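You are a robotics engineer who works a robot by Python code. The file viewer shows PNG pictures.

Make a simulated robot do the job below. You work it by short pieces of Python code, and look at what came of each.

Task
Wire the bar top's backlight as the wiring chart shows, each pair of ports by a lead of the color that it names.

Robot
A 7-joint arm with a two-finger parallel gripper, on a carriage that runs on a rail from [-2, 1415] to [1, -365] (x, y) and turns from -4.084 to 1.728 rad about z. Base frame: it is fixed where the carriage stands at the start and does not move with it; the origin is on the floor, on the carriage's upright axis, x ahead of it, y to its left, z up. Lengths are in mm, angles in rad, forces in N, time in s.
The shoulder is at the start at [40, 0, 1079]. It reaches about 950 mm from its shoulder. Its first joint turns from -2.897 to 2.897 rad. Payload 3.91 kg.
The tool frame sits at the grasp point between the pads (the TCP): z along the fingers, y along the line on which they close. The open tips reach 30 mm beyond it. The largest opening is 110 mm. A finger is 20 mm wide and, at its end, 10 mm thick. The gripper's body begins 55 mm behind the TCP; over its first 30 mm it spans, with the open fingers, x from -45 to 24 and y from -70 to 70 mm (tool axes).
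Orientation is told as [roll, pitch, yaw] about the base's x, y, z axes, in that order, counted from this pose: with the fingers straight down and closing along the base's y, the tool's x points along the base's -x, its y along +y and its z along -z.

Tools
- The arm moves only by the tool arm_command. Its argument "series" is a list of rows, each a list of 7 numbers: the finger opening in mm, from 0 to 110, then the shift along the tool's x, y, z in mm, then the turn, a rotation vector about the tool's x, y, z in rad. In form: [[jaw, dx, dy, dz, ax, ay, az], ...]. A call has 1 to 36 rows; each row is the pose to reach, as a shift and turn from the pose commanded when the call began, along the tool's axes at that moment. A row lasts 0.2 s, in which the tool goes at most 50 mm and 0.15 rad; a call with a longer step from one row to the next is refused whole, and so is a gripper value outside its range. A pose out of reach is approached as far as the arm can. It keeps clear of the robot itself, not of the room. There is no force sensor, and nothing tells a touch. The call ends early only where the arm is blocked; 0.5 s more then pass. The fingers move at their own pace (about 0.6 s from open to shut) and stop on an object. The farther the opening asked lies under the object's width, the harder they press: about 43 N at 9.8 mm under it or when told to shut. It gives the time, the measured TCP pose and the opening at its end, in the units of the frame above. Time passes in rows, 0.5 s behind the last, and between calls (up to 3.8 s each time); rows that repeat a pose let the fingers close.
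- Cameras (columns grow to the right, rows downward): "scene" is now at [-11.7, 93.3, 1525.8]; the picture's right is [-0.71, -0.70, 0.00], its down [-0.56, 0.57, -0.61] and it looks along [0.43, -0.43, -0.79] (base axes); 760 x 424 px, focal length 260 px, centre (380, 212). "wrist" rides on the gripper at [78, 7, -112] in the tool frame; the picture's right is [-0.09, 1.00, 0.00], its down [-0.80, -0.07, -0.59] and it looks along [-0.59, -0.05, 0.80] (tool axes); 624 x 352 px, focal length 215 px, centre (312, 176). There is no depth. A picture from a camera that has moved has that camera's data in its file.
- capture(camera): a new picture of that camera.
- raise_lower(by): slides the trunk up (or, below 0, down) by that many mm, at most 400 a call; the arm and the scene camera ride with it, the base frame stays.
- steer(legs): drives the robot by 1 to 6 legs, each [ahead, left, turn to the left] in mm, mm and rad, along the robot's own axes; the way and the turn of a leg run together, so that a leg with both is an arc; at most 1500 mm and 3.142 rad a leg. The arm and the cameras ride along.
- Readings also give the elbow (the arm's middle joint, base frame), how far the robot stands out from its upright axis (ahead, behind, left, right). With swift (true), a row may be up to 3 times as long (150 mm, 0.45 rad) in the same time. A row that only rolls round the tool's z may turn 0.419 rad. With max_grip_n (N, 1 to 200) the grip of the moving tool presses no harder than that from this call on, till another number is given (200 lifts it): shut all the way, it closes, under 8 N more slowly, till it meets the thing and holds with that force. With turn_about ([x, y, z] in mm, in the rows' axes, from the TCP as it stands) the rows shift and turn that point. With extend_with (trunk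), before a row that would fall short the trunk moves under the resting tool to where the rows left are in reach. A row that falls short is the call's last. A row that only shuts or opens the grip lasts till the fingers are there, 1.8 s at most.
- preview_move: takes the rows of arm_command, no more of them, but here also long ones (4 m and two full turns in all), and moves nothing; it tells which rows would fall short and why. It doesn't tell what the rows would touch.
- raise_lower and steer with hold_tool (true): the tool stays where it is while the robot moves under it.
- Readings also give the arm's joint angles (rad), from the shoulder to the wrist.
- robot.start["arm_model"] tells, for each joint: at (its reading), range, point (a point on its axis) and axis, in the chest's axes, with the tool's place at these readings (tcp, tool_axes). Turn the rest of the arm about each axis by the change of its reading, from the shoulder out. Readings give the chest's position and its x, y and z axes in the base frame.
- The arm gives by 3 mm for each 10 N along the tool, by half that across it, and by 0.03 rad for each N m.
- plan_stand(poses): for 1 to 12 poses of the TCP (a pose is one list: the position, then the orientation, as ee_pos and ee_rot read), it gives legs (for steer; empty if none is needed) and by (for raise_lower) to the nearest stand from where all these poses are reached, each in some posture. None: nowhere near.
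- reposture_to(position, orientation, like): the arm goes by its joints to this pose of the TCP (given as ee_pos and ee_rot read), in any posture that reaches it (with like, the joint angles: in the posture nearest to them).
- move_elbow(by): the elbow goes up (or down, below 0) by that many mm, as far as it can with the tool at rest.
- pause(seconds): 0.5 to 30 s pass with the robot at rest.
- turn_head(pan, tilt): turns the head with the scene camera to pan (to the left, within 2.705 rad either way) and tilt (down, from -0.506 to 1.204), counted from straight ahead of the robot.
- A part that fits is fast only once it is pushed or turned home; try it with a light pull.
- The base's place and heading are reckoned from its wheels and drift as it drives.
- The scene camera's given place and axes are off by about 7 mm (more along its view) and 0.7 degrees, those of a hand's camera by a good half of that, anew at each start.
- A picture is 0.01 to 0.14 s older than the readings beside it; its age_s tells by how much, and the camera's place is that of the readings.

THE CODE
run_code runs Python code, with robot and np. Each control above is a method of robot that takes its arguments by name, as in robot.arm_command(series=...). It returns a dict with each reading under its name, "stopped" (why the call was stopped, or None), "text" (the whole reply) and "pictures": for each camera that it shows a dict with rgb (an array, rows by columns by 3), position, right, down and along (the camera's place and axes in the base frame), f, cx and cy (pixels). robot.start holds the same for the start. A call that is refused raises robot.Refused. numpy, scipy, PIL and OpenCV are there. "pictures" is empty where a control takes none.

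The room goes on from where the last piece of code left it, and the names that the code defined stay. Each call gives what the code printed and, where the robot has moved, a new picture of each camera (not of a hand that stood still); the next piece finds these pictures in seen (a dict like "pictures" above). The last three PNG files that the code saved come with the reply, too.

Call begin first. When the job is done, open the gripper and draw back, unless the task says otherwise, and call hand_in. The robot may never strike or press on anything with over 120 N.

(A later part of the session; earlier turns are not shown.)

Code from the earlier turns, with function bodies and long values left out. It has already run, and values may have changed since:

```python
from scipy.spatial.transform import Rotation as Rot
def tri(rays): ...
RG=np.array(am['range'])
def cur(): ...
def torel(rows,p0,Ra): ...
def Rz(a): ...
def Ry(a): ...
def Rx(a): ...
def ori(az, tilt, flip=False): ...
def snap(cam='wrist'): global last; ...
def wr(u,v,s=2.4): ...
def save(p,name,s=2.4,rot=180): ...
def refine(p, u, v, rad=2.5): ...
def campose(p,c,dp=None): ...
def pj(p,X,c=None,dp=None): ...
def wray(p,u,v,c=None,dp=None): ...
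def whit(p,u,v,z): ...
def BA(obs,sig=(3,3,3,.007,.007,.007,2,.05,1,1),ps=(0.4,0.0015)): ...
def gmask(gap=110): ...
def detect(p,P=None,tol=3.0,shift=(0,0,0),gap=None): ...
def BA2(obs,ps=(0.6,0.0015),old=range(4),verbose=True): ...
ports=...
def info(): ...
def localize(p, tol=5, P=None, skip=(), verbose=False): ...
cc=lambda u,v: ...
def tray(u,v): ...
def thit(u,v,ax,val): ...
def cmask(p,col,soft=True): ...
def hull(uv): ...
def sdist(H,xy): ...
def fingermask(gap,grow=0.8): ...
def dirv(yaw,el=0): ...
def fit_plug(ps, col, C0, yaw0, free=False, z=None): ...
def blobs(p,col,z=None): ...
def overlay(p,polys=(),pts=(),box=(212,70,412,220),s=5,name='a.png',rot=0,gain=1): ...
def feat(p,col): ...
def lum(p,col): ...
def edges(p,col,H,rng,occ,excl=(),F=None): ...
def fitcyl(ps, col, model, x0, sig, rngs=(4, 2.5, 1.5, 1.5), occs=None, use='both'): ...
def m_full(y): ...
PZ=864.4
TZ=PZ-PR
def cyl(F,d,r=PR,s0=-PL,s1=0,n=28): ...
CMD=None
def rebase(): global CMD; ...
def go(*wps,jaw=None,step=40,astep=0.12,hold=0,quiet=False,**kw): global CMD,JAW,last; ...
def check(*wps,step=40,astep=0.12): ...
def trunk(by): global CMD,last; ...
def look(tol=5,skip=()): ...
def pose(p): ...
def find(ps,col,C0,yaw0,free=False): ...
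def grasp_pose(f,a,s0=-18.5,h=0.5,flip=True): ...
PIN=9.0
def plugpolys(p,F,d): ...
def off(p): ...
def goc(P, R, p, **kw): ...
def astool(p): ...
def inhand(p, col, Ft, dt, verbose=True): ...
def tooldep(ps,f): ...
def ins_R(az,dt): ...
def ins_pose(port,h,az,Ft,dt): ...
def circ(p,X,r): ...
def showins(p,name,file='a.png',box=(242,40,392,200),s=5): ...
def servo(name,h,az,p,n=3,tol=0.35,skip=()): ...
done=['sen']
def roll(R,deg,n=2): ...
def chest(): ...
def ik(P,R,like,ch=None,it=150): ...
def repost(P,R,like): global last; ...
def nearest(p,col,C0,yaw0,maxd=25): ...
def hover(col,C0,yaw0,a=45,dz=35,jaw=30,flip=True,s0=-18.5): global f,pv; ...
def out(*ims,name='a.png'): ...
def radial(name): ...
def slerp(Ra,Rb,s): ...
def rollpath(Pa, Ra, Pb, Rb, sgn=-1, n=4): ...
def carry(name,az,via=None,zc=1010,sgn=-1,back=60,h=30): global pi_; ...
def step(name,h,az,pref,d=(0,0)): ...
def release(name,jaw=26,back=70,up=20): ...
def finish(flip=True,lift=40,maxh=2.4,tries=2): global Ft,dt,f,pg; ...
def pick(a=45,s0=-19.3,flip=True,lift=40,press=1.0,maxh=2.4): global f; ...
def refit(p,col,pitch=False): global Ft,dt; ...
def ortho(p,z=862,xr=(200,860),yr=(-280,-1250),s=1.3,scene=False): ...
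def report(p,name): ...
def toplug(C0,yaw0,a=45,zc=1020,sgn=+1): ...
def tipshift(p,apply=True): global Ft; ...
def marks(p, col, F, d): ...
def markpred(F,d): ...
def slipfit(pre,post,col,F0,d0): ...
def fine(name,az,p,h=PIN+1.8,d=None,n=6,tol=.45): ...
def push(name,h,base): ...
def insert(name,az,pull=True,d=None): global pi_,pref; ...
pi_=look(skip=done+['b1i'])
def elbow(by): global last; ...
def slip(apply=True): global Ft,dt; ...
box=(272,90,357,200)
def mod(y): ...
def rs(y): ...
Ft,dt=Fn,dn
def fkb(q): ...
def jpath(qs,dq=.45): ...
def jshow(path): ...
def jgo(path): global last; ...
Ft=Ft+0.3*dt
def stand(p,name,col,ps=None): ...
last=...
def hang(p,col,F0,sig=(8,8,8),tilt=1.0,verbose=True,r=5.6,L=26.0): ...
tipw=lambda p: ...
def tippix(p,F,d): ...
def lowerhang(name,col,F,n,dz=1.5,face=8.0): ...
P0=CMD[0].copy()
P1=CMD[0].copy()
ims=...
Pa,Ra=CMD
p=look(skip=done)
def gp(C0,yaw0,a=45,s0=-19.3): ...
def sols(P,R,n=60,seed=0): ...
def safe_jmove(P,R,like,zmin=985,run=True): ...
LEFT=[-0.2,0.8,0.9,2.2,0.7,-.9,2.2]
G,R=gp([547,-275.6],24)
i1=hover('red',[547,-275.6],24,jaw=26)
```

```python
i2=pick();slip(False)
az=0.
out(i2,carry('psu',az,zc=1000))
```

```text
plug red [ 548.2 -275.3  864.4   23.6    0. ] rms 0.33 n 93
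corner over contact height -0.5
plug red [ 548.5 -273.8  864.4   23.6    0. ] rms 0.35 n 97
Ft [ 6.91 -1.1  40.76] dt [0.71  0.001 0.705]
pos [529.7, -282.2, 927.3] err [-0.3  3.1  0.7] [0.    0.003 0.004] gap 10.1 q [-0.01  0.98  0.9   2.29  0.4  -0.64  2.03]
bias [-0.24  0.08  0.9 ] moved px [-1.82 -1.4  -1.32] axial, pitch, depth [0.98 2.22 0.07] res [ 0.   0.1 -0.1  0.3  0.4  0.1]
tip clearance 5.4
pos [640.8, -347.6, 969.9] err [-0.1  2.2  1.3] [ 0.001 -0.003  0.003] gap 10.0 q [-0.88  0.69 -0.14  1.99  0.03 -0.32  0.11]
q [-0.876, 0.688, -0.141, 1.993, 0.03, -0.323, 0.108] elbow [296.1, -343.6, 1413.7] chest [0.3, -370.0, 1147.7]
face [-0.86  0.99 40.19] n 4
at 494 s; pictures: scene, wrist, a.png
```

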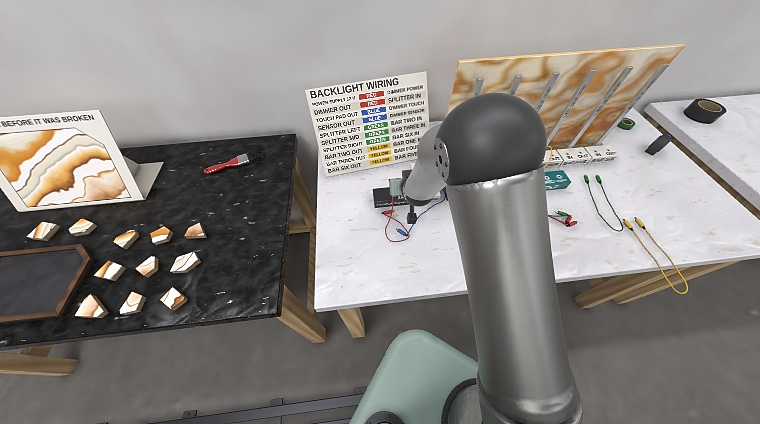

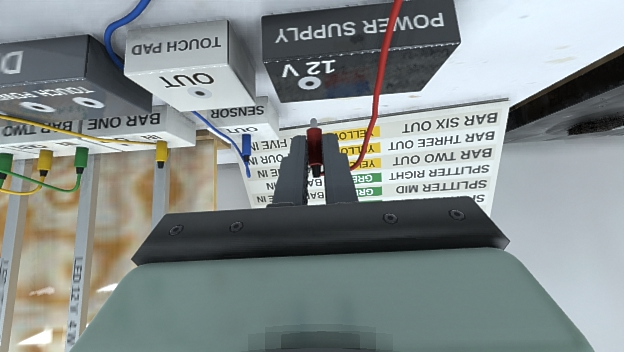

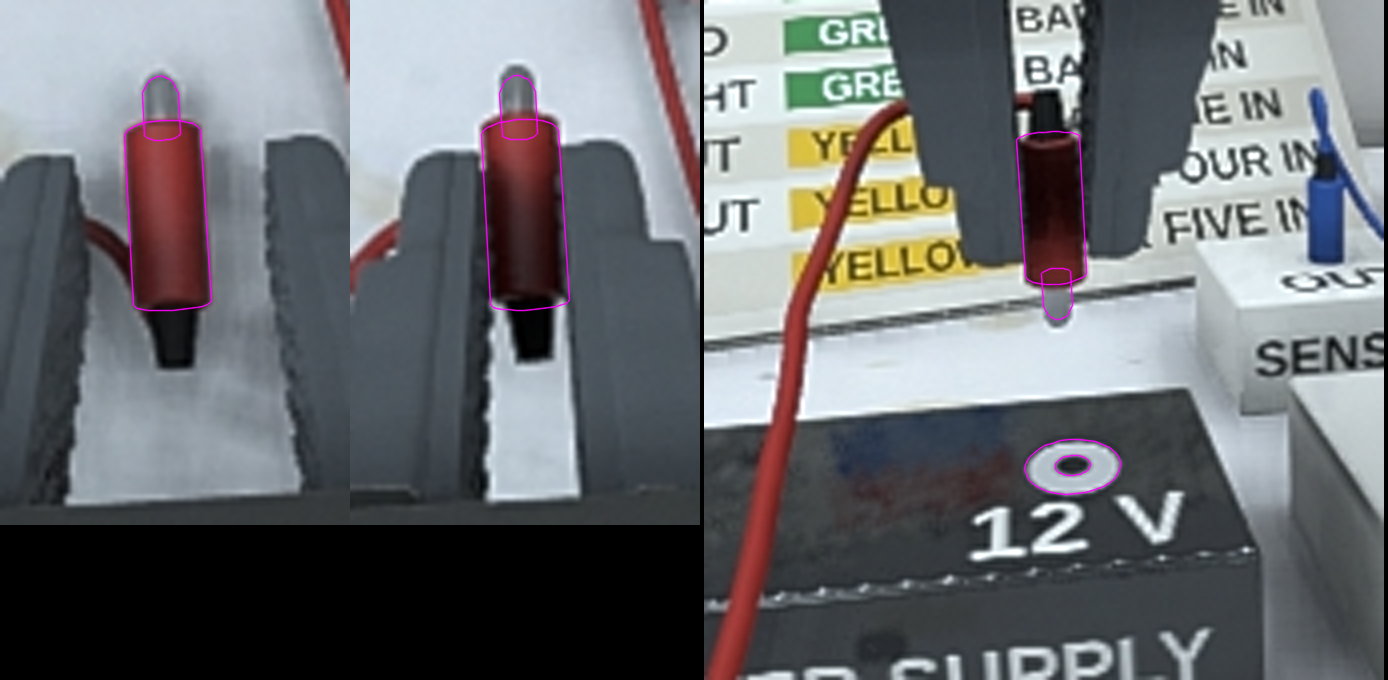

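```python
def adjust(ax,pitch):
    global Ft,dt
    G0=Ft-dt*19;th=np.arctan2(dt[0],dt[2])+np.radians(pitch);dt=np.array([np.sin(th),0,np.cos(th)]);Ft=G0+dt*(19+ax)
adjust(1.0,1.2)
name='psu';P,R=ins_pose(ports[name],PIN+7,az,Ft,dt);goc(P,R,pi_,step=15,hold=1,quiet=True);p=look(skip=done);report(p,name)
p=fine(name,az,p,h=PIN+1.5,n=8)
Pm,Rm=pose(p);base=(CMD[0].copy(),CMD[1].copy(),(Pm+Rm@Ft-ports[name])[2])
for h in [9,8,7,6.3]:
    p,z=push(name,h,base)
ims=[showins(p,name,None,box,4)]
go(CMD,jaw=24,hold=1);p=look(skip=done+[name]);ims.append(overlay(p,[],[],box,4,None,180,gain=1.5))
P,R=CMD;go((P+[-45,0,8],R),step=10,hold=1);p=look(skip=done+[name]);ims.append(overlay(p,[],[],box,4,None,180,gain=1.5))
out(*ims)
```

```text
face [-0.46  1.06 16.58] n 4
fine face [ 1.37 -1.22  9.9 ] n 3
fine face [ 1.74 -0.36 10.06] n 3
fine face [ 0.83 -0.3  10.93] n 3
cmd h 9 face [ 0.74 -0.12  9.07] n 3
cmd h 8 face [ 1.78 -0.49  8.43] n 3
cmd h 7 face [ 1.72 -0.42  7.8 ] n 3
cmd h 6.3 face [ 1.98 -0.5   6.8 ] n 3
pos [641.4, -349.8, 935.7] err [-0.4  1.5  0.7] [-0.001 -0.003  0.004] gap 24.0 q [-0.87  0.77 -0.13  1.98  0.04 -0.41  0.11]
pos [596.7, -350.4, 945.1] err [-0.1  0.9  2.1] [-0.001 -0.003  0.002] gap 24.0 q [-0.89  0.7  -0.14  2.14  0.05 -0.49  0.1 ]
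at 503 s; pictures: scene, wrist, a.png
```

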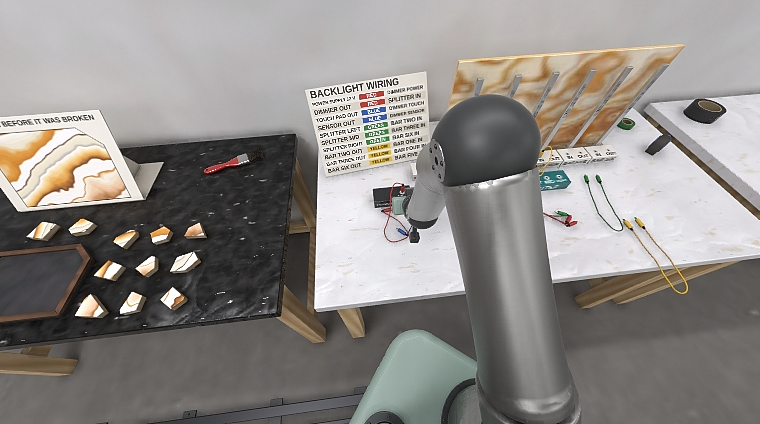

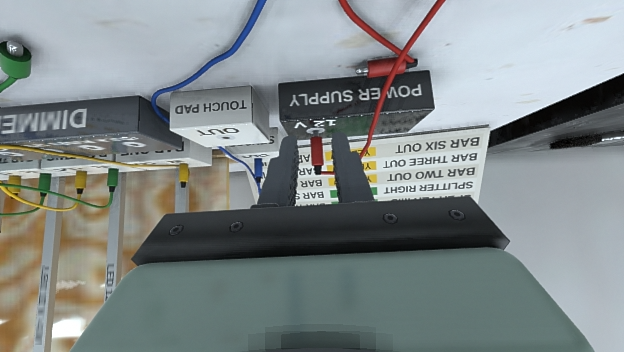

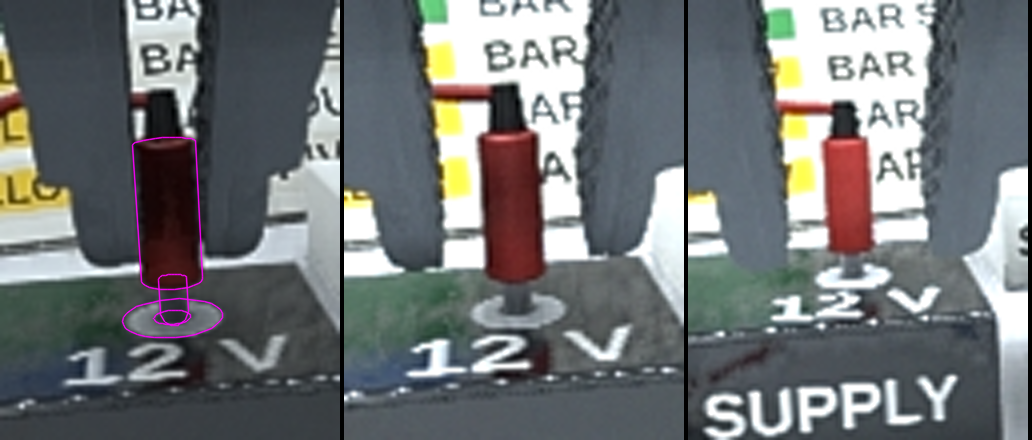

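```python
P,R=CMD
go((P+[-40,0,10],R),(P+[-40,0,90],R),step=15)
R=ori(0,0);X=ports['psu']
go((X+[-60,0,140],R),(X+[0,0,110],R),jaw=0,hold=1,step=25)
p=look(skip=done+['psu']);ims=[]
bx=(277,70,352,160)
for ht in [60,46,42,38,34]:
    goc(X+[0,0,30+ht],R,p,step=6,hold=1,quiet=True);pp=look(skip=done+['psu']);print(ht,(pose(pp)[0]-X-[0,0,30]).round(1),pp.get('nloc'))
    ims.append(overlay(pp,[],[],bx,4,None,180,gain=1.3))
    if ht==60: p=pp
out(*ims)
```

```text
pos [557.4, -349.9, 1034.7] err [0.6 1.4 1.7] [-0.001 -0.003  0.002] gap 24.0 q [-0.96  0.41 -0.2   2.27  0.07 -0.34  0.07]
pos [665.0, -348.0, 1007.5] err [0.  1.8 1.5] [ 0.003 -0.002  0.001] gap 0.0 q [-0.78  0.84 -0.08  1.29  0.07  1.01  0.03]
60 [-0.2  0.5 59.9] 4
46 [ 0.8 -0.  45.8] 4
42 [ 0.9 -0.7 42.8] 4
38 [ 1.  -0.8 40.6] 4
34 [ 0.8 -0.  37.7] 4
at 512 s; pictures: scene, wrist, a.png
```

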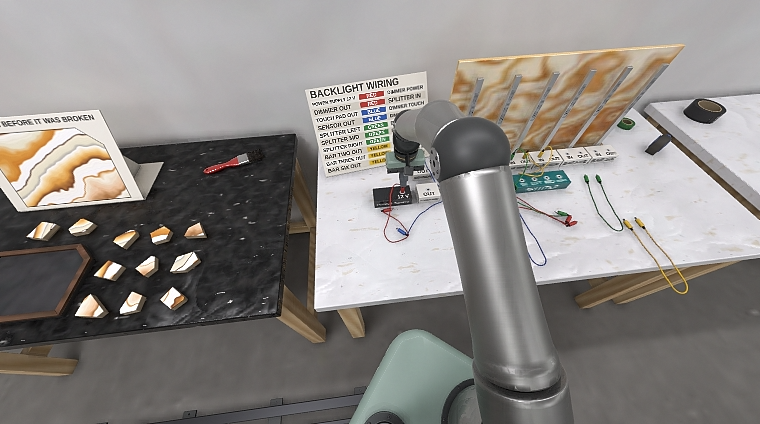

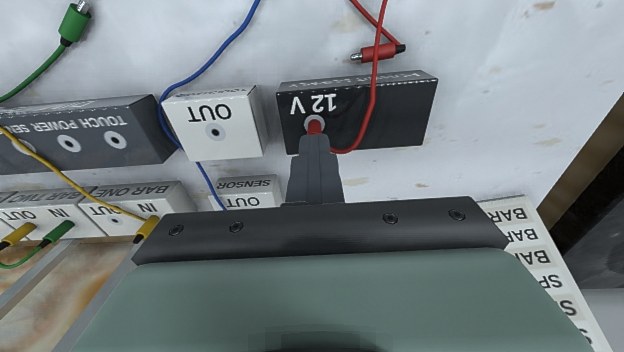

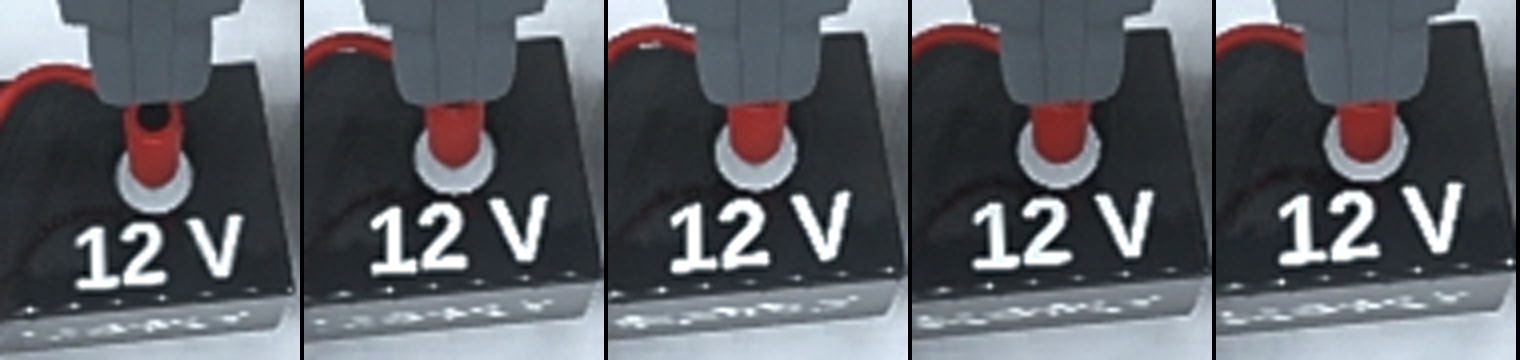

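```python
for ht in [32,30,28,26]:
    goc(X+[0,0,30+ht],R,p,step=6,hold=1,quiet=True);pp=look(skip=done+['psu']);print(ht,(pose(pp)[0]-X-[0,0,30]).round(1),pp.get('nloc'))
goc(X+[0,0,30+75],R,p,step=10,quiet=True)
go((X+[-75,0,90],ori(0,45)),jaw=26,hold=1,step=20)
done.append('psu');p=look(skip=done);u,v=pj(p,X+[0,0,15]).astype(int)
out(overlay(p,plugpolys(p,X,[0,0,-1.])[:1],[],(u-45,v-45,u+45,v+45),6,None,180,gain=1.3))
```

```text
32 [ 0.2 -0.  36.5] 4
30 [ 0.8 -0.1 35.9] 4
28 [ 0.7 -0.2 35.5] 4
26 [ 0.9 -0.3 35.4] 4
pos [590.2, -347.2, 987.7] err [0.2 2.6 1.7] [ 0.003 -0.006  0.002] gap 25.9 q [-0.9   0.58 -0.14  2.16  0.07 -0.38  0.08]
at 517 s; pictures: scene, wrist, a.png
```

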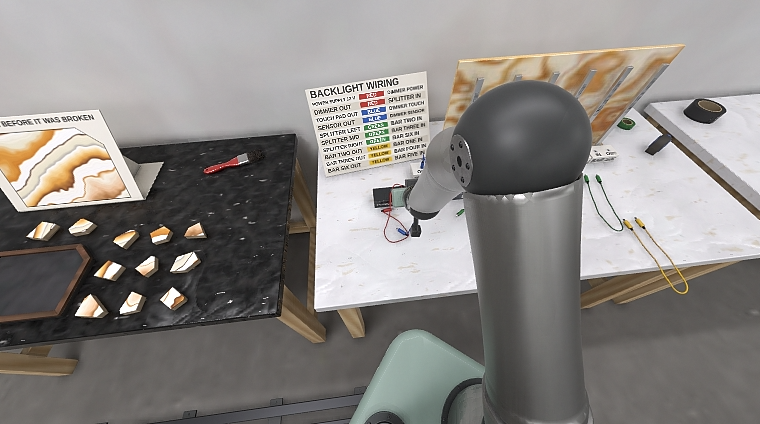

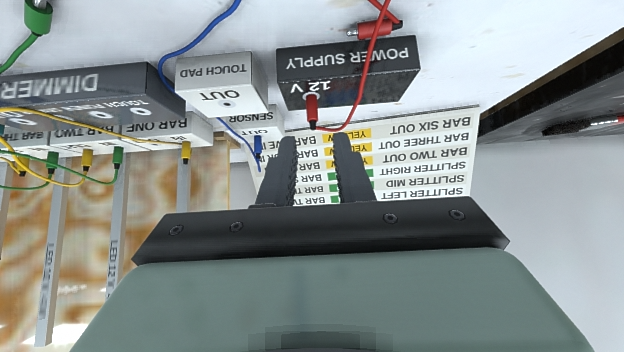

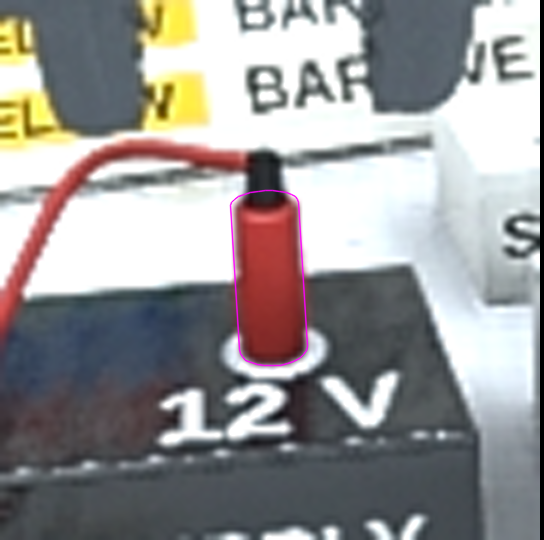

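```python
Pa,Ra=CMD
go((Pa+[-30,0,40],Ra),([540,-560,1060],ori(-20,10)),([560,-680,1060],ori(0,0)),step=30,hold=1,jaw=110);info()
p=look(skip=done);pA=p
for col in ['red','green','blue']: print(col,[(b[0].tolist(),b[1]) for b in blobs(p,col,PZ) if 22<b[2][1]<33])
out(ortho(p,z=866,xr=(450,800),yr=(-420,-980),s=2.6))
```

```text
pos [560.4, -679.9, 1060.7] err [0.4 0.1 0.7] [0.003 0.    0.003] gap 109.8 q [-0.13  0.7   0.06  1.41 -0.04  1.04 -0.47]
q [-0.129, 0.695, 0.056, 1.41, -0.037, 1.042, -0.471] elbow [267.6, -531.0, 1413.6] chest [-0.0, -368.4, 1146.1]
red [([617.8, -285.9], -87.2)]
green [([453.9, -1028.1], -50.9), ([531.5, -872.4], 63.4), ([577.7, -534.3], -57.8), ([663.3, -1080.7], -24.2), ([669.3, -1037.2], -28.5)]
blue [([587.0, -683.4], 8.5), ([595.8, -724.8], 10.7)]
at 521 s; pictures: scene, wrist, a.png
```

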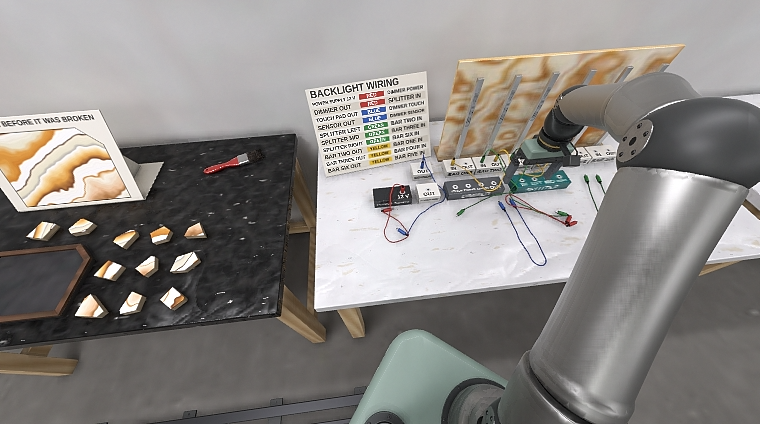

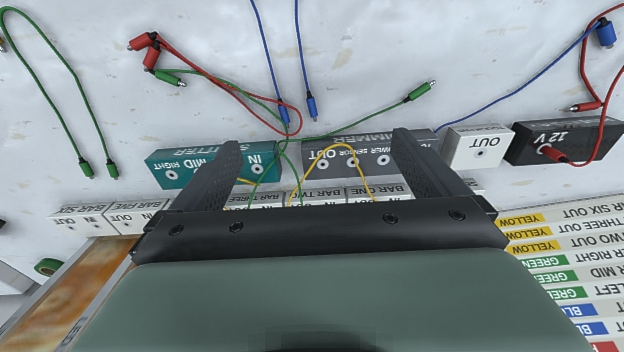

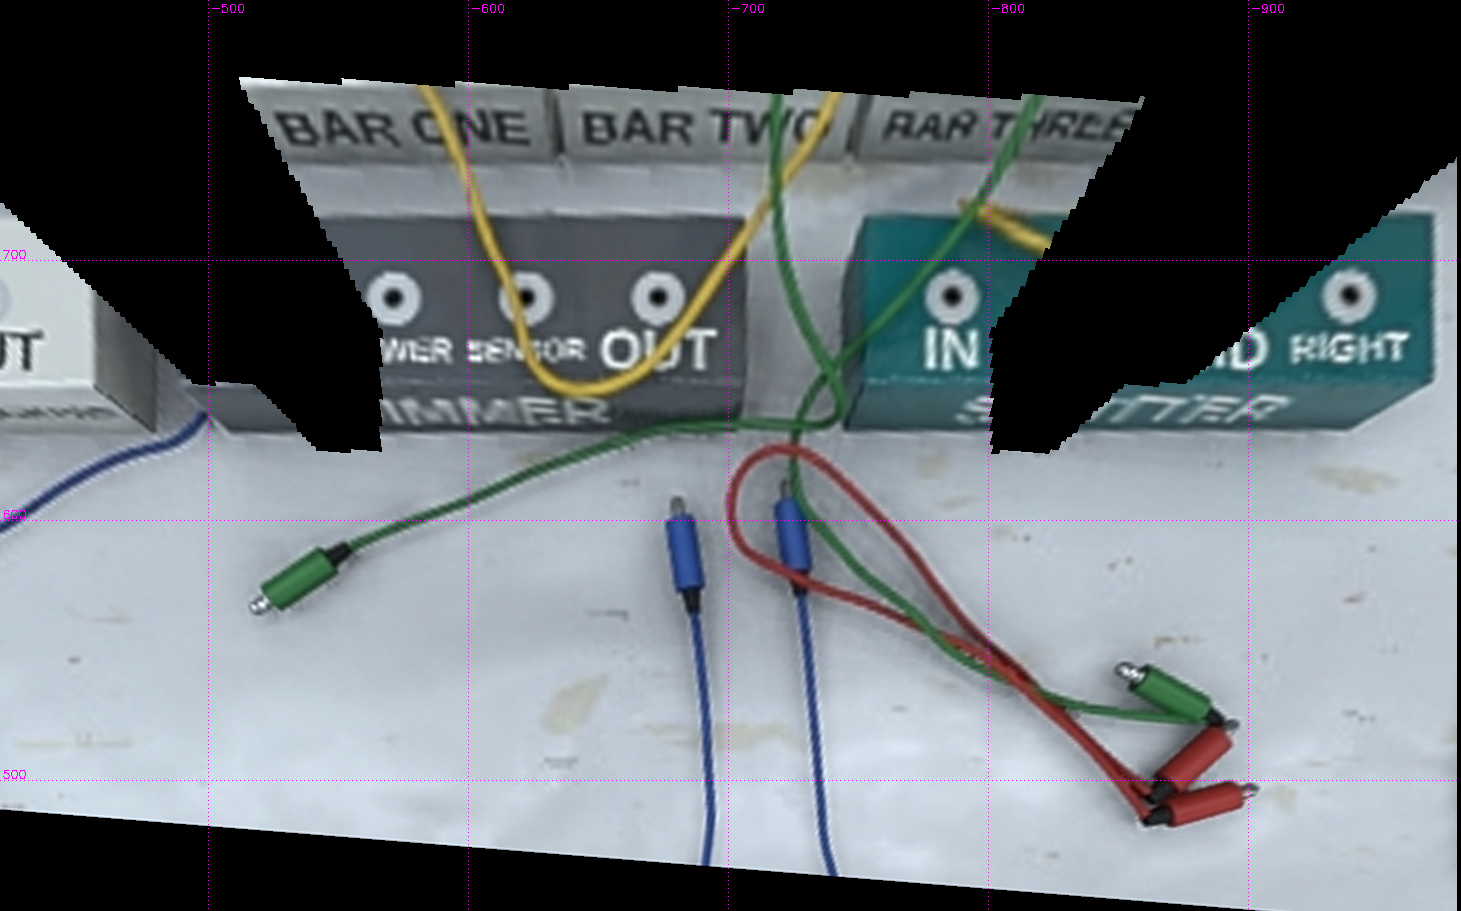

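```python
A=whit(p,342,145,897.5);print(A)
R=ori(-90,0)
go(([A[0],A[1],1000],ori(-45,0)),([A[0],A[1],965],R),jaw=22,hold=1,step=25);info()
p=look(skip=done);out(overlay(p,[],[pj(p,A)],(232,40,392,200),4,None,180))
```

```text
[ 633.858296   -644.27174444  897.5       ]
pos [634.2, -642.6, 964.2] err [ 0.3  1.7 -0.8] [ 0.006 -0.004 -0.   ] gap 22.5 q [-0.43  0.97 -0.3   1.22  0.3   1.    1.  ]
q [-0.433, 0.967, -0.302, 1.215, 0.3, 1.004, 1.004] elbow [355.1, -476.4, 1336.5] chest [0.2, -368.5, 1146.2]
at 524 s; pictures: scene, wrist, a.png
```

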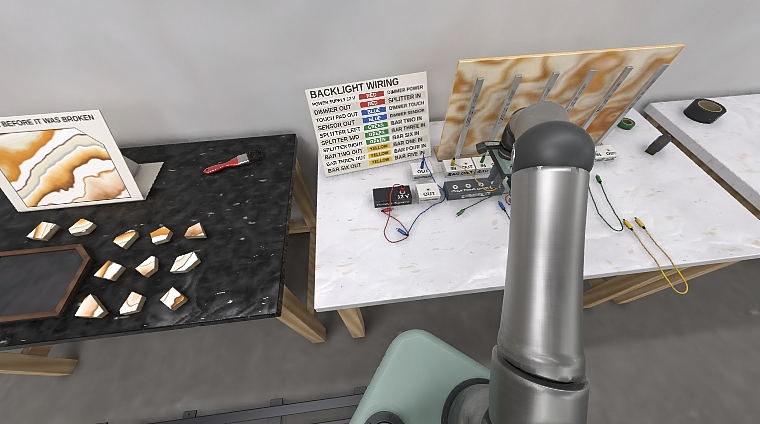

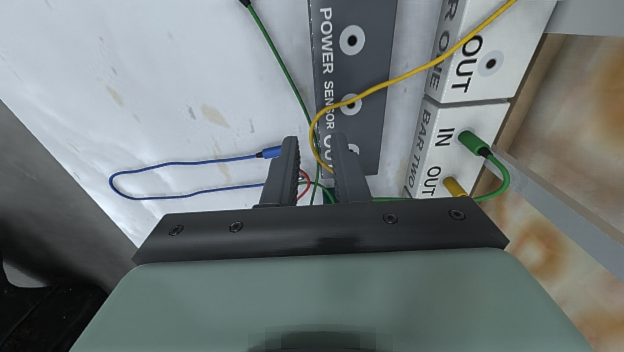

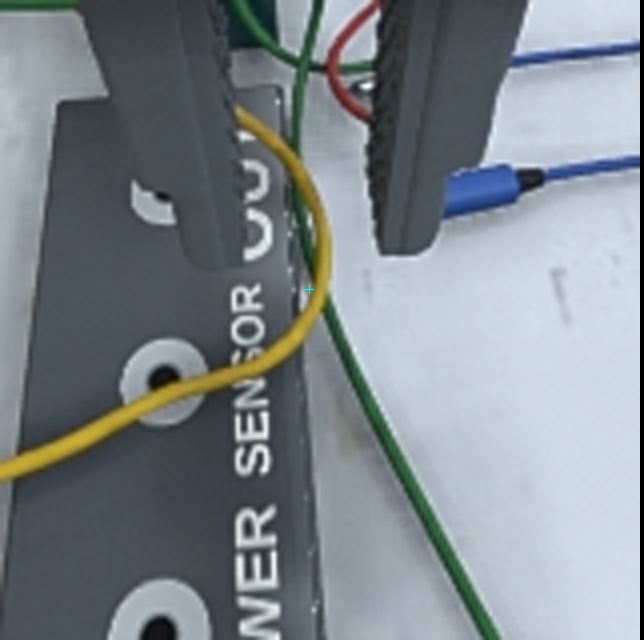

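```python
A,e=tri([wray(pA,342,145),wray(p,311.5,133)]);print(A,e)
zt=max(A[2]-3,897.0)
goc([A[0],A[1],zt+30],R,p,step=10,hold=1)
go(CMD,jaw=0,hold=3,max_grip_n=10)
go((CMD[0]+[10,0,35],R),([728,-628,965],R),([730,-625,932],R),step=12,hold=1)
go(CMD,jaw=16,hold=1,max_grip_n=200)
go(([725,-625,1000],R),([600,-640,1040],ori(-30,0)),step=20,hold=1,jaw=16);go(CMD,jaw=110,quiet=True)
p=look(skip=done);out(overlay(p,[],[],(162,40,462,215),4,None,180))
```

```text
[ 630.6013254  -645.46445315  904.37353687] [np.float64(0.6171018046040889), np.float64(0.617101804604177)]
pos [633.0, -646.7, 930.4] err [ 2.1  0.  -0.8] [ 0.005  0.003 -0.001] gap 22.5 q [-0.43  1.02 -0.3   1.21  0.3   0.96  1.  ]
pos [632.9, -646.6, 930.7] err [ 2.   0.1 -0.5] [ 0.005  0.001 -0.001] gap 3.0 q [-0.43  1.02 -0.3   1.21  0.3   0.96  1.  ]
pos [730.5, -620.4, 932.3] err [0.5 4.6 0.3] [-0.002 -0.002  0.002] gap 3.0 q [-0.42  1.34 -0.29  0.53  0.29  1.29  1.18]
pos [732.4, -622.0, 931.7] err [ 2.4  3.  -0.3] [ 0.002 -0.002  0.003] gap 15.8 q [-0.42  1.34 -0.29  0.52  0.3   1.3   1.18]
pos [599.8, -638.5, 1040.5] err [-0.2  1.5  0.5] [ 0.005 -0.003  0.001] gap 15.8 q [-0.31  0.76 -0.1   1.35  0.08  1.03  0.06]
at 536 s; pictures: scene, wrist, a.png
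```

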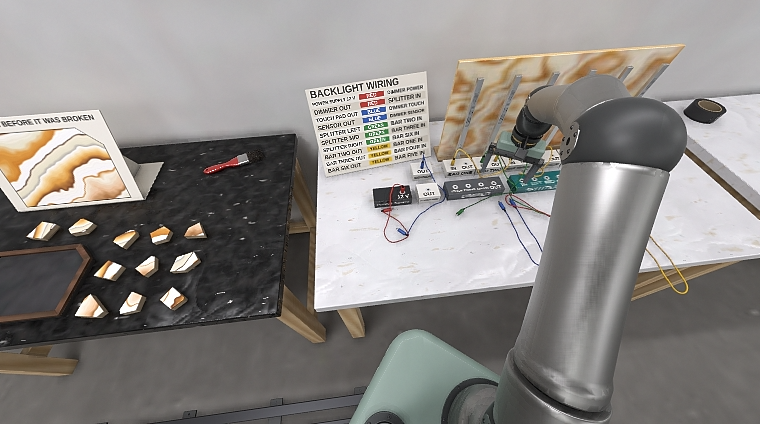

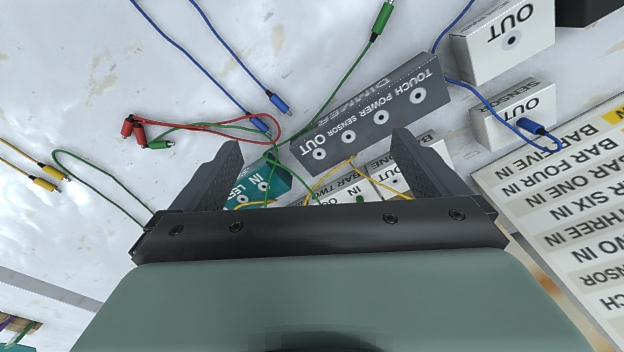

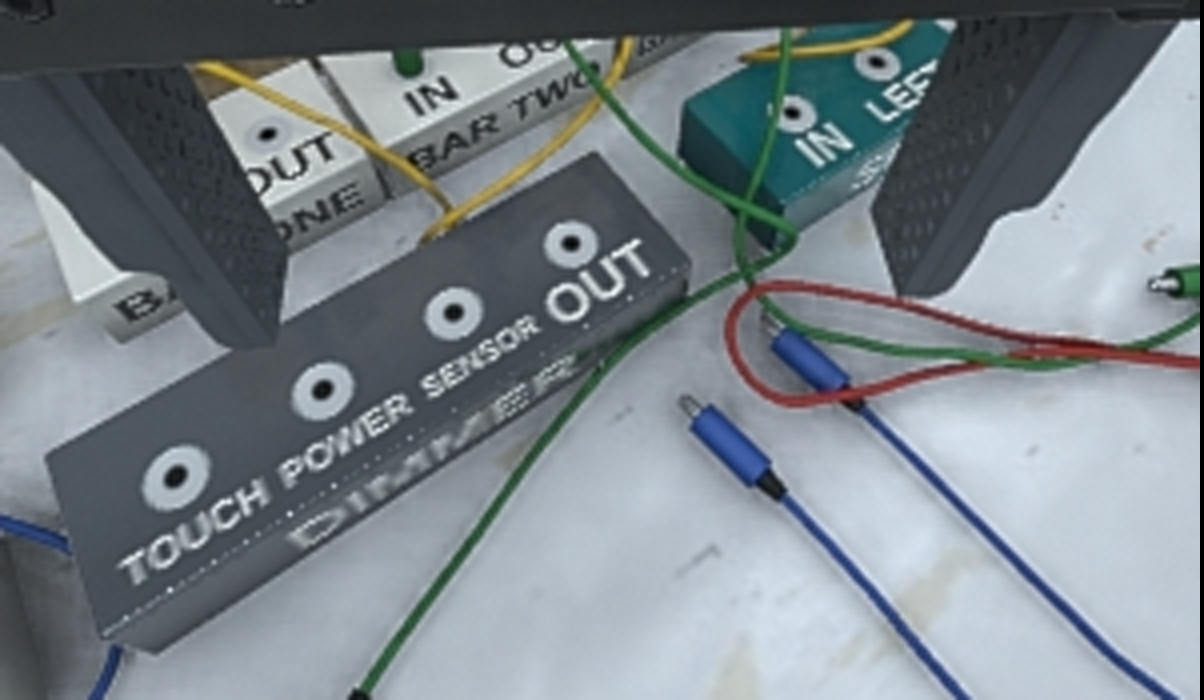

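```python
go(([510,-800,1010],ori(-60,0)),([492,-880,960],ori(-78,0)),jaw=30,step=30,hold=1);info()
p=look(skip=done)
fB=find(p,'red',[490,-883],-78);fA=find(p,'red',[506,-879],-48);fG=find(p,'green',[533,-871],63)
out(overlay(p,sum([plugpolys(p,x['F'],x['d']) for x in(fA,fB,fG)],[]),[],(252,60,392,200),5,None,180))
```

```text
pos [494.8, -879.1, 959.6] err [ 2.8  0.9 -0.4] [ 0.002 -0.006  0.002] gap 29.7 q [ 0.    1.02 -0.29  1.1   0.29  1.05  0.39]
q [0.005, 1.023, -0.286, 1.105, 0.288, 1.049, 0.393] elbow [297.1, -614.7, 1313.2] chest [1.7, -368.9, 1146.3]
plug red [ 491.1 -882.2  864.4  -74.    -0. ] rms 0.22 n 71
plug red [ 507.9 -879.3  864.4  -48.1   -0. ] rms 0.21 n 70
plug green [ 533.6 -870.1  864.4   60.9    0. ] rms 0.28 n 80
at 539 s; pictures: scene, wrist, a.png
```

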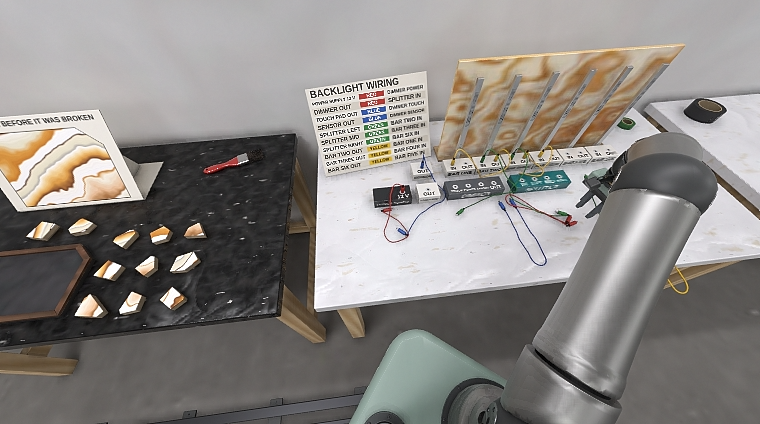

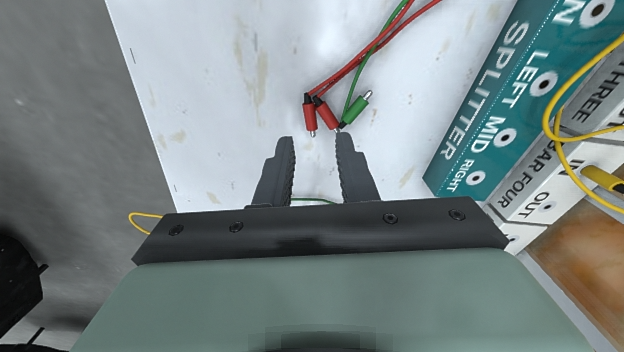

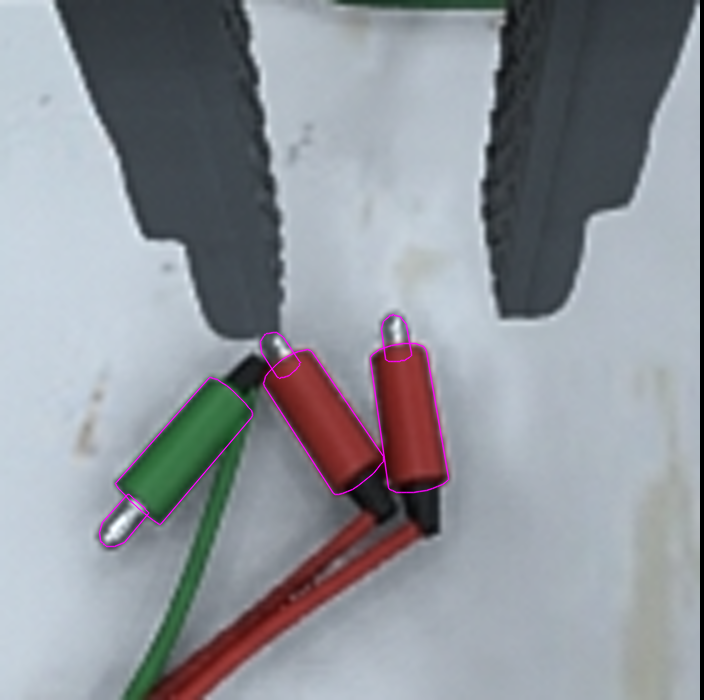

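```python
R=ori(fB['yaw'],0);T=fB['F']+fB['d']*11.5;T[2]=TZ+2.3+30
goc(T+[0,0,14],R,p,jaw=13,hold=1,step=15);p=look(skip=done)
goc(T,R,p,step=8,hold=1);go(CMD,jaw=0,hold=3,max_grip_n=15)
go((CMD[0]+[-5,-8,3],CMD[1]),(CMD[0]+[-40,-45,3],CMD[1]),(CMD[0]+[-40,-45,0],CMD[1]),step=10,hold=1)
go(CMD,jaw=24,hold=1,max_grip_n=200);go((CMD[0]+[0,0,70],CMD[1]),step=25)
p=look(skip=done);B=blobs(p,'red',PZ);print(B);out(overlay(p,[],[],(232,20,412,200),4,None,180))
```

```text
pos [498.4, -904.4, 904.2] err [2.7 2.2 0.2] [ 0.005 -0.    -0.001] gap 12.5 q [ 0.05  1.18 -0.26  0.95  0.28  1.05  0.34]
pos [497.4, -905.5, 890.1] err [ 2.2  2.1 -0.1] [ 0.006 -0.004  0.001] gap 12.5 q [ 0.06  1.2  -0.26  0.95  0.28  1.02  0.32]
pos [497.5, -905.3, 890.0] err [ 2.3  2.3 -0.2] [ 0.006 -0.004  0.003] gap 4.2 q [ 0.06  1.2  -0.26  0.95  0.28  1.02  0.32]
pos [458.6, -951.6, 890.4] err [3.4 1.  0.2] [ 0.006 -0.003  0.001] gap 4.2 q [ 0.15  1.23 -0.25  0.87  0.27  1.06  0.25]
pos [459.0, -951.4, 890.4] err [3.8 1.2 0.2] [ 0.006 -0.003  0.001] gap 24.2 q [ 0.15  1.23 -0.25  0.87  0.27  1.06  0.25]
pos [457.0, -951.5, 956.8] err [ 1.8  1.1 -3.4] [ 0.006 -0.003  0.001] gap 24.3 q [ 0.15  1.13 -0.26  0.89  0.26  1.15  0.26]
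[(array([ 511.9, -851.9]), 8.8, array([2., 5.]), (414, 1)), (array([ 487.6, -875.6]), 21.1, array([5., 9.]), (371, 30)), (array([ 477.8, -882.8]), 32.7, array([5., 7.]), (356, 38)), (array([ 491.6, -894.8]), -39.6, array([11., 28.]), (367, 58)), (array([ 454.4, -925.4]), -84.1, array([11., 28.]), (316, 86)), (array([  905.3, -1024.9]), -61.1, array([23., 55.]), (611, 224)), (array([  989. , -1076.7]), -36.7, array([ 7., 52.]), (620, 252)), (array([  885.6, -1088.3]), -33.1, array([11., 19.]), (560, 249))]
at 547 s; pictures: scene, wrist, a.png
```

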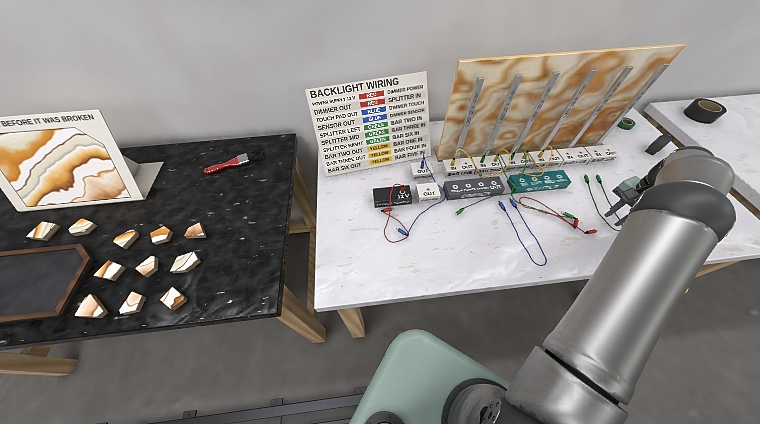

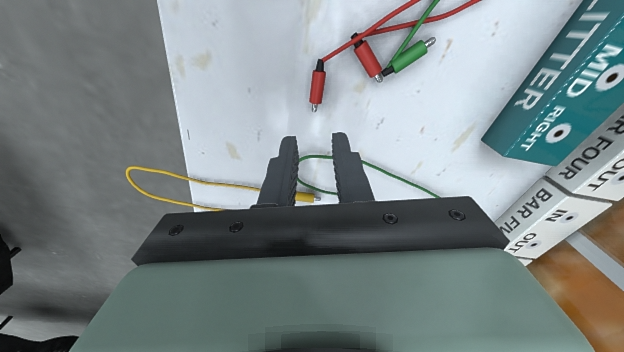

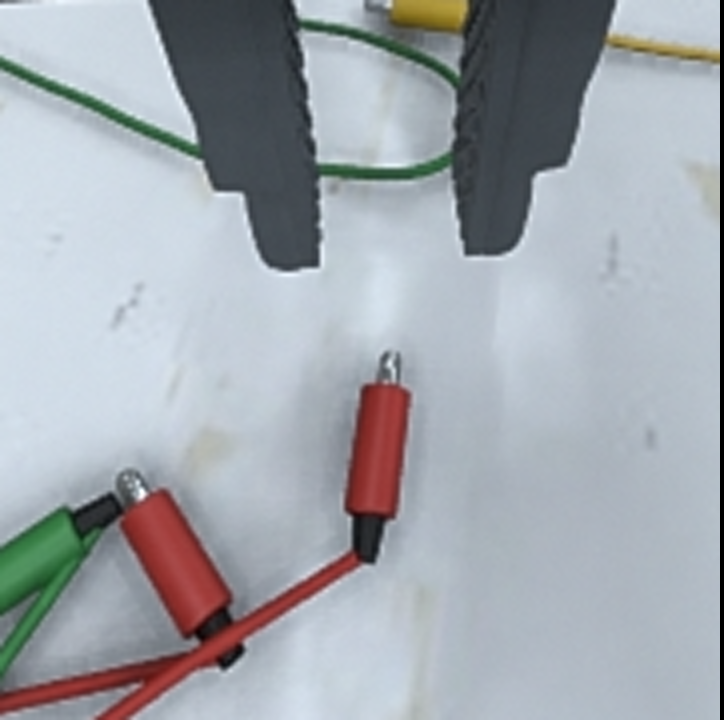

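```python
G,R=gp([454.4,-925.4],-84)
for like in ([0.15,1,-.2,1.3,0,.5,-2.6],[0.15,1,-.2,1.3,-1,.5,-1.6],[0.15,1,-.2,1.3,0,.5,2.6]):
    q,e,el,w=ik(G+[0,0,35],R,like);print(q.round(2),round(e,1),el.round(0))
toplug([454.4,-925.4],-84,sgn=-1)
i1=hover('red',[454.4,-925.4],-84,jaw=26)
i2=pick();slip(False);out(i1,i2)
```

```text
[-0.45  1.08 -0.75  1.68  0.21  0.04 -2.34] 0.0 [ 368. -493. 1302.]
[-0.41  1.05 -0.69  1.68 -0.85  0.05 -1.32] 0.0 [ 361. -502. 1310.]
[-0.51  1.13 -0.85  1.68  1.23  0.09  2.98] 0.0 [ 379. -476. 1285.]
q [-0.237, 0.766, -0.428, 1.691, -1.012, 0.288, -1.41] elbow [289.5, -530.1, 1397.1] chest [2.4, -370.0, 1147.5]
pos [455.3, -903.9, 921.9] err [ 3.   2.  -1.9] [ 0.006 -0.002  0.002] gap 26.6 q [-0.39  1.04 -0.65  1.67 -1.06  0.08 -1.14]
plug red [ 454.8 -925.3  864.4  -85.    -0. ] rms 0.11 n 84
plug red [ 454.2 -924.9  864.4  -85.6   -0. ] rms 0.14 n 97
corner over contact height -0.4
plug red [ 454.8 -925.5  864.4  -85.5    0. ] rms 0.14 n 100
Ft [ 6.26  0.04 40.31] dt [0.706 0.    0.708]
pos [452.6, -906.4, 930.2] err [2.7 0.9 0. ] [ 0.    -0.001  0.002] gap 10.3 q [-0.37  1.01 -0.62  1.67 -1.05  0.13 -1.15]
bias [-1.16  0.13  0.98] moved px [-0.01  0.04 -0.02] axial, pitch, depth [ 0.01  0.05 -0.04] res [ 0.  -0.2  0.1  0.   0.  -0.1]
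tip clearance 4.7
at 558 s; pictures: scene, wrist, a.png
```

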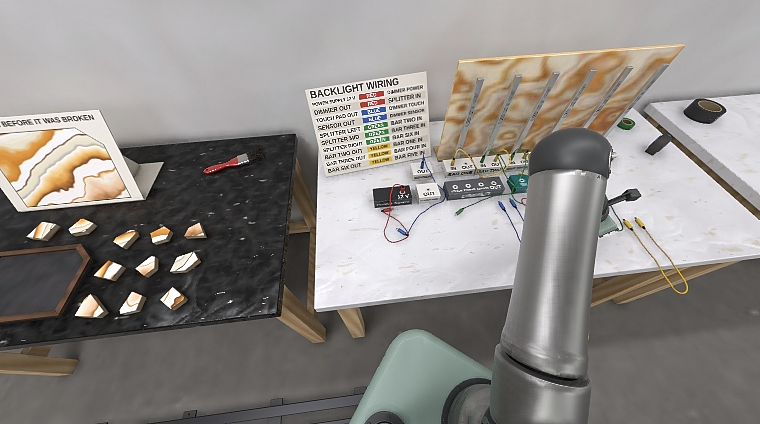

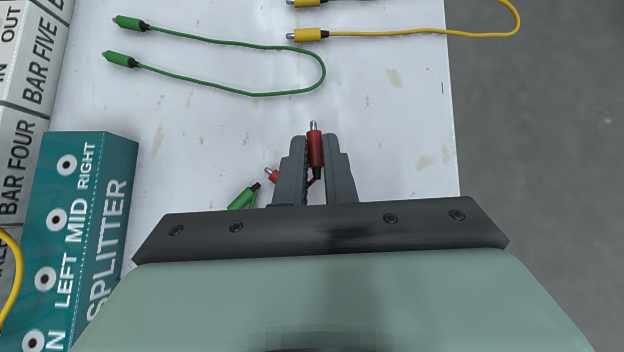

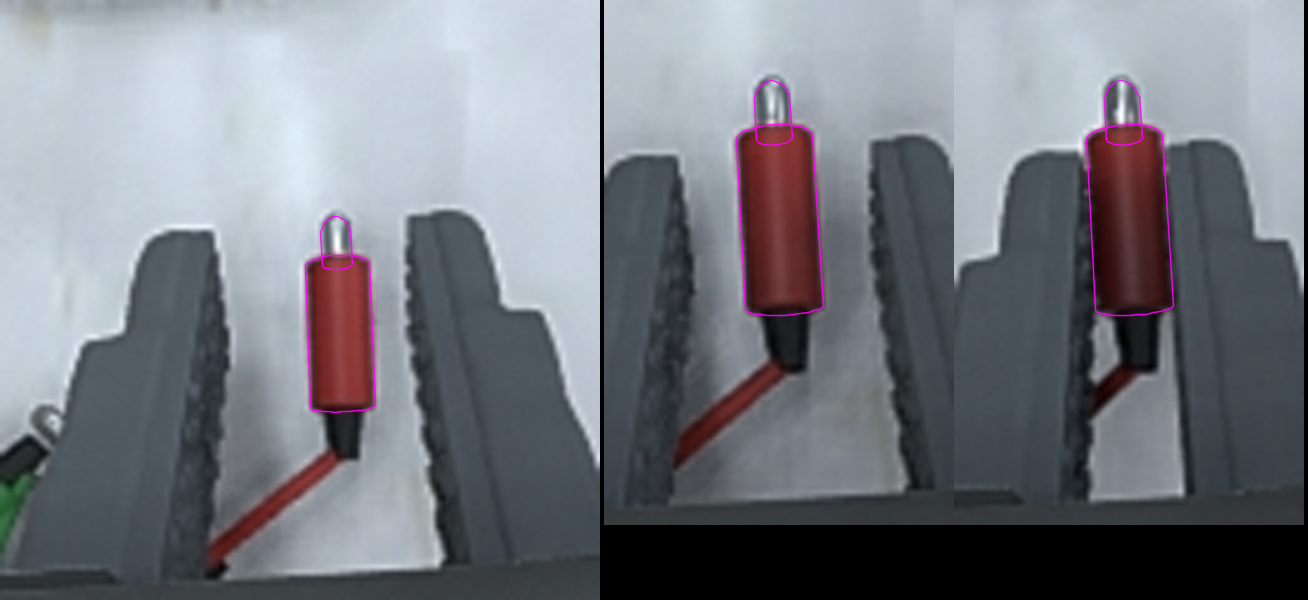

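```python
az=-28.
out(carry('sI',az,zc=1000,sgn=+1))
```

```text
pos [647.6, -761.8, 968.0] err [ 2.6  2.2 -0. ] [-0.001  0.001  0.007] gap 10.3 q [-0.04  0.87  0.09  1.59 -0.04 -0.09 -0.06]
q [-0.044, 0.866, 0.093, 1.588, -0.044, -0.091, -0.063] elbow [291.3, -573.8, 1361.9] chest [2.4, -369.8, 1147.5]
face [ 1.82  2.18 37.91] n 6
at 566 s; pictures: scene, wrist, a.png
```

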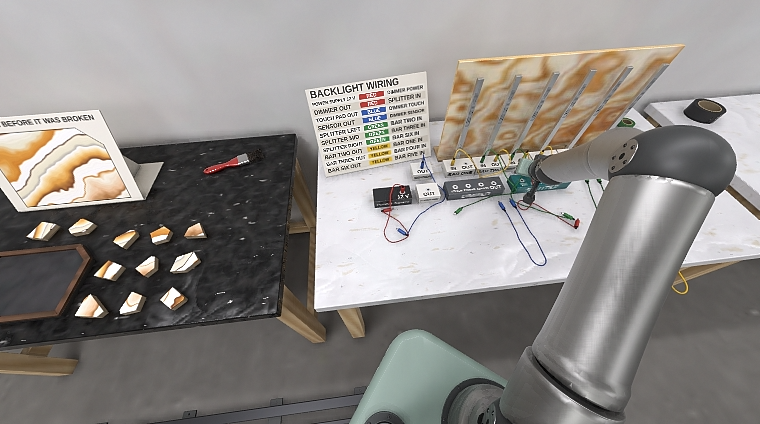

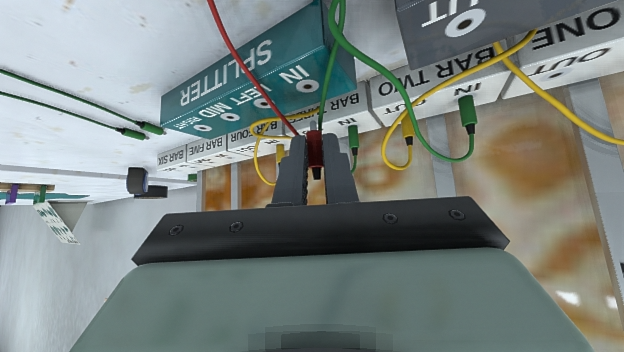

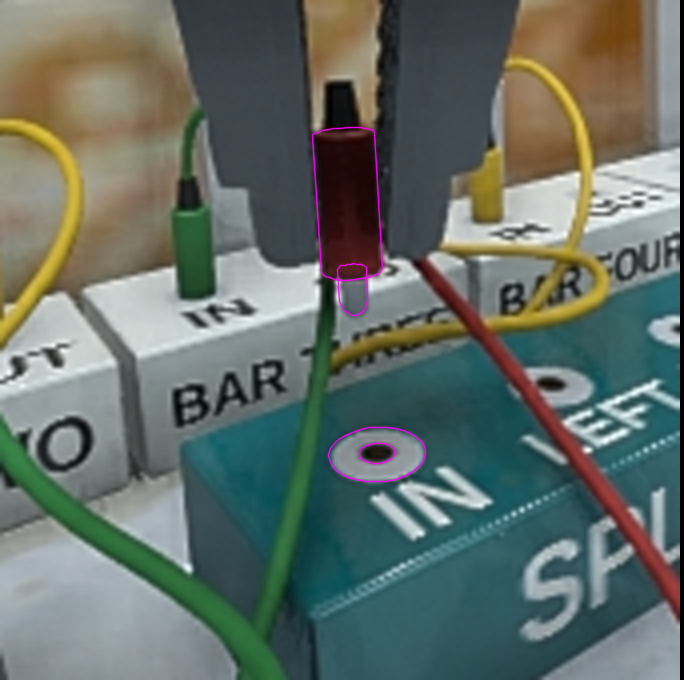

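```python
ims,z=insert('sI',az)
if z<0.6: ims.append(release('sI'))
out(*ims,name='b.png')
```

```text
face [ 0.65  0.8  16.51] n 4
fine face [-0.09 -0.68 10.83] n 3
fine face [ 0.97 -0.99 10.91] n 3
fine face [ 0.94 -0.89 10.86] n 3
fine face [-0.18 -0.68 10.85] n 3
fine face [-0.11 -0.72 10.89] n 3
fine face [ 0.98 -0.93 10.94] n 3
cmd h 5 face [ 1.41 -0.54  6.55] n 3
cmd h 1 face [ 1.15 -0.54  5.03] n 3
cmd h -4 face [ 1.3  -0.6   1.36] n 4
cmd h -7 face [ 1.25 -0.65 -0.67] n 4
cmd h -8.5 face [ 1.23 -0.64 -0.65] n 4
cmd h 1.4 face [ 1.21 -0.66 -0.6 ] n 4
cmd h -7 face [ 1.11 -0.72 -0.58] n 4
rise under the pull -0.01
cmd h -1 face [ 1.17 -0.7  -0.6 ] n 4
pos [604.6, -739.4, 995.4] err [ 3.8  3.6 -2.4] [-0.001  0.002 -0.001] gap 25.6 q [-0.04  0.72  0.08  1.78 -0.03 -0.14 -0.05]
at 579 s; pictures: scene, wrist, b.png
```

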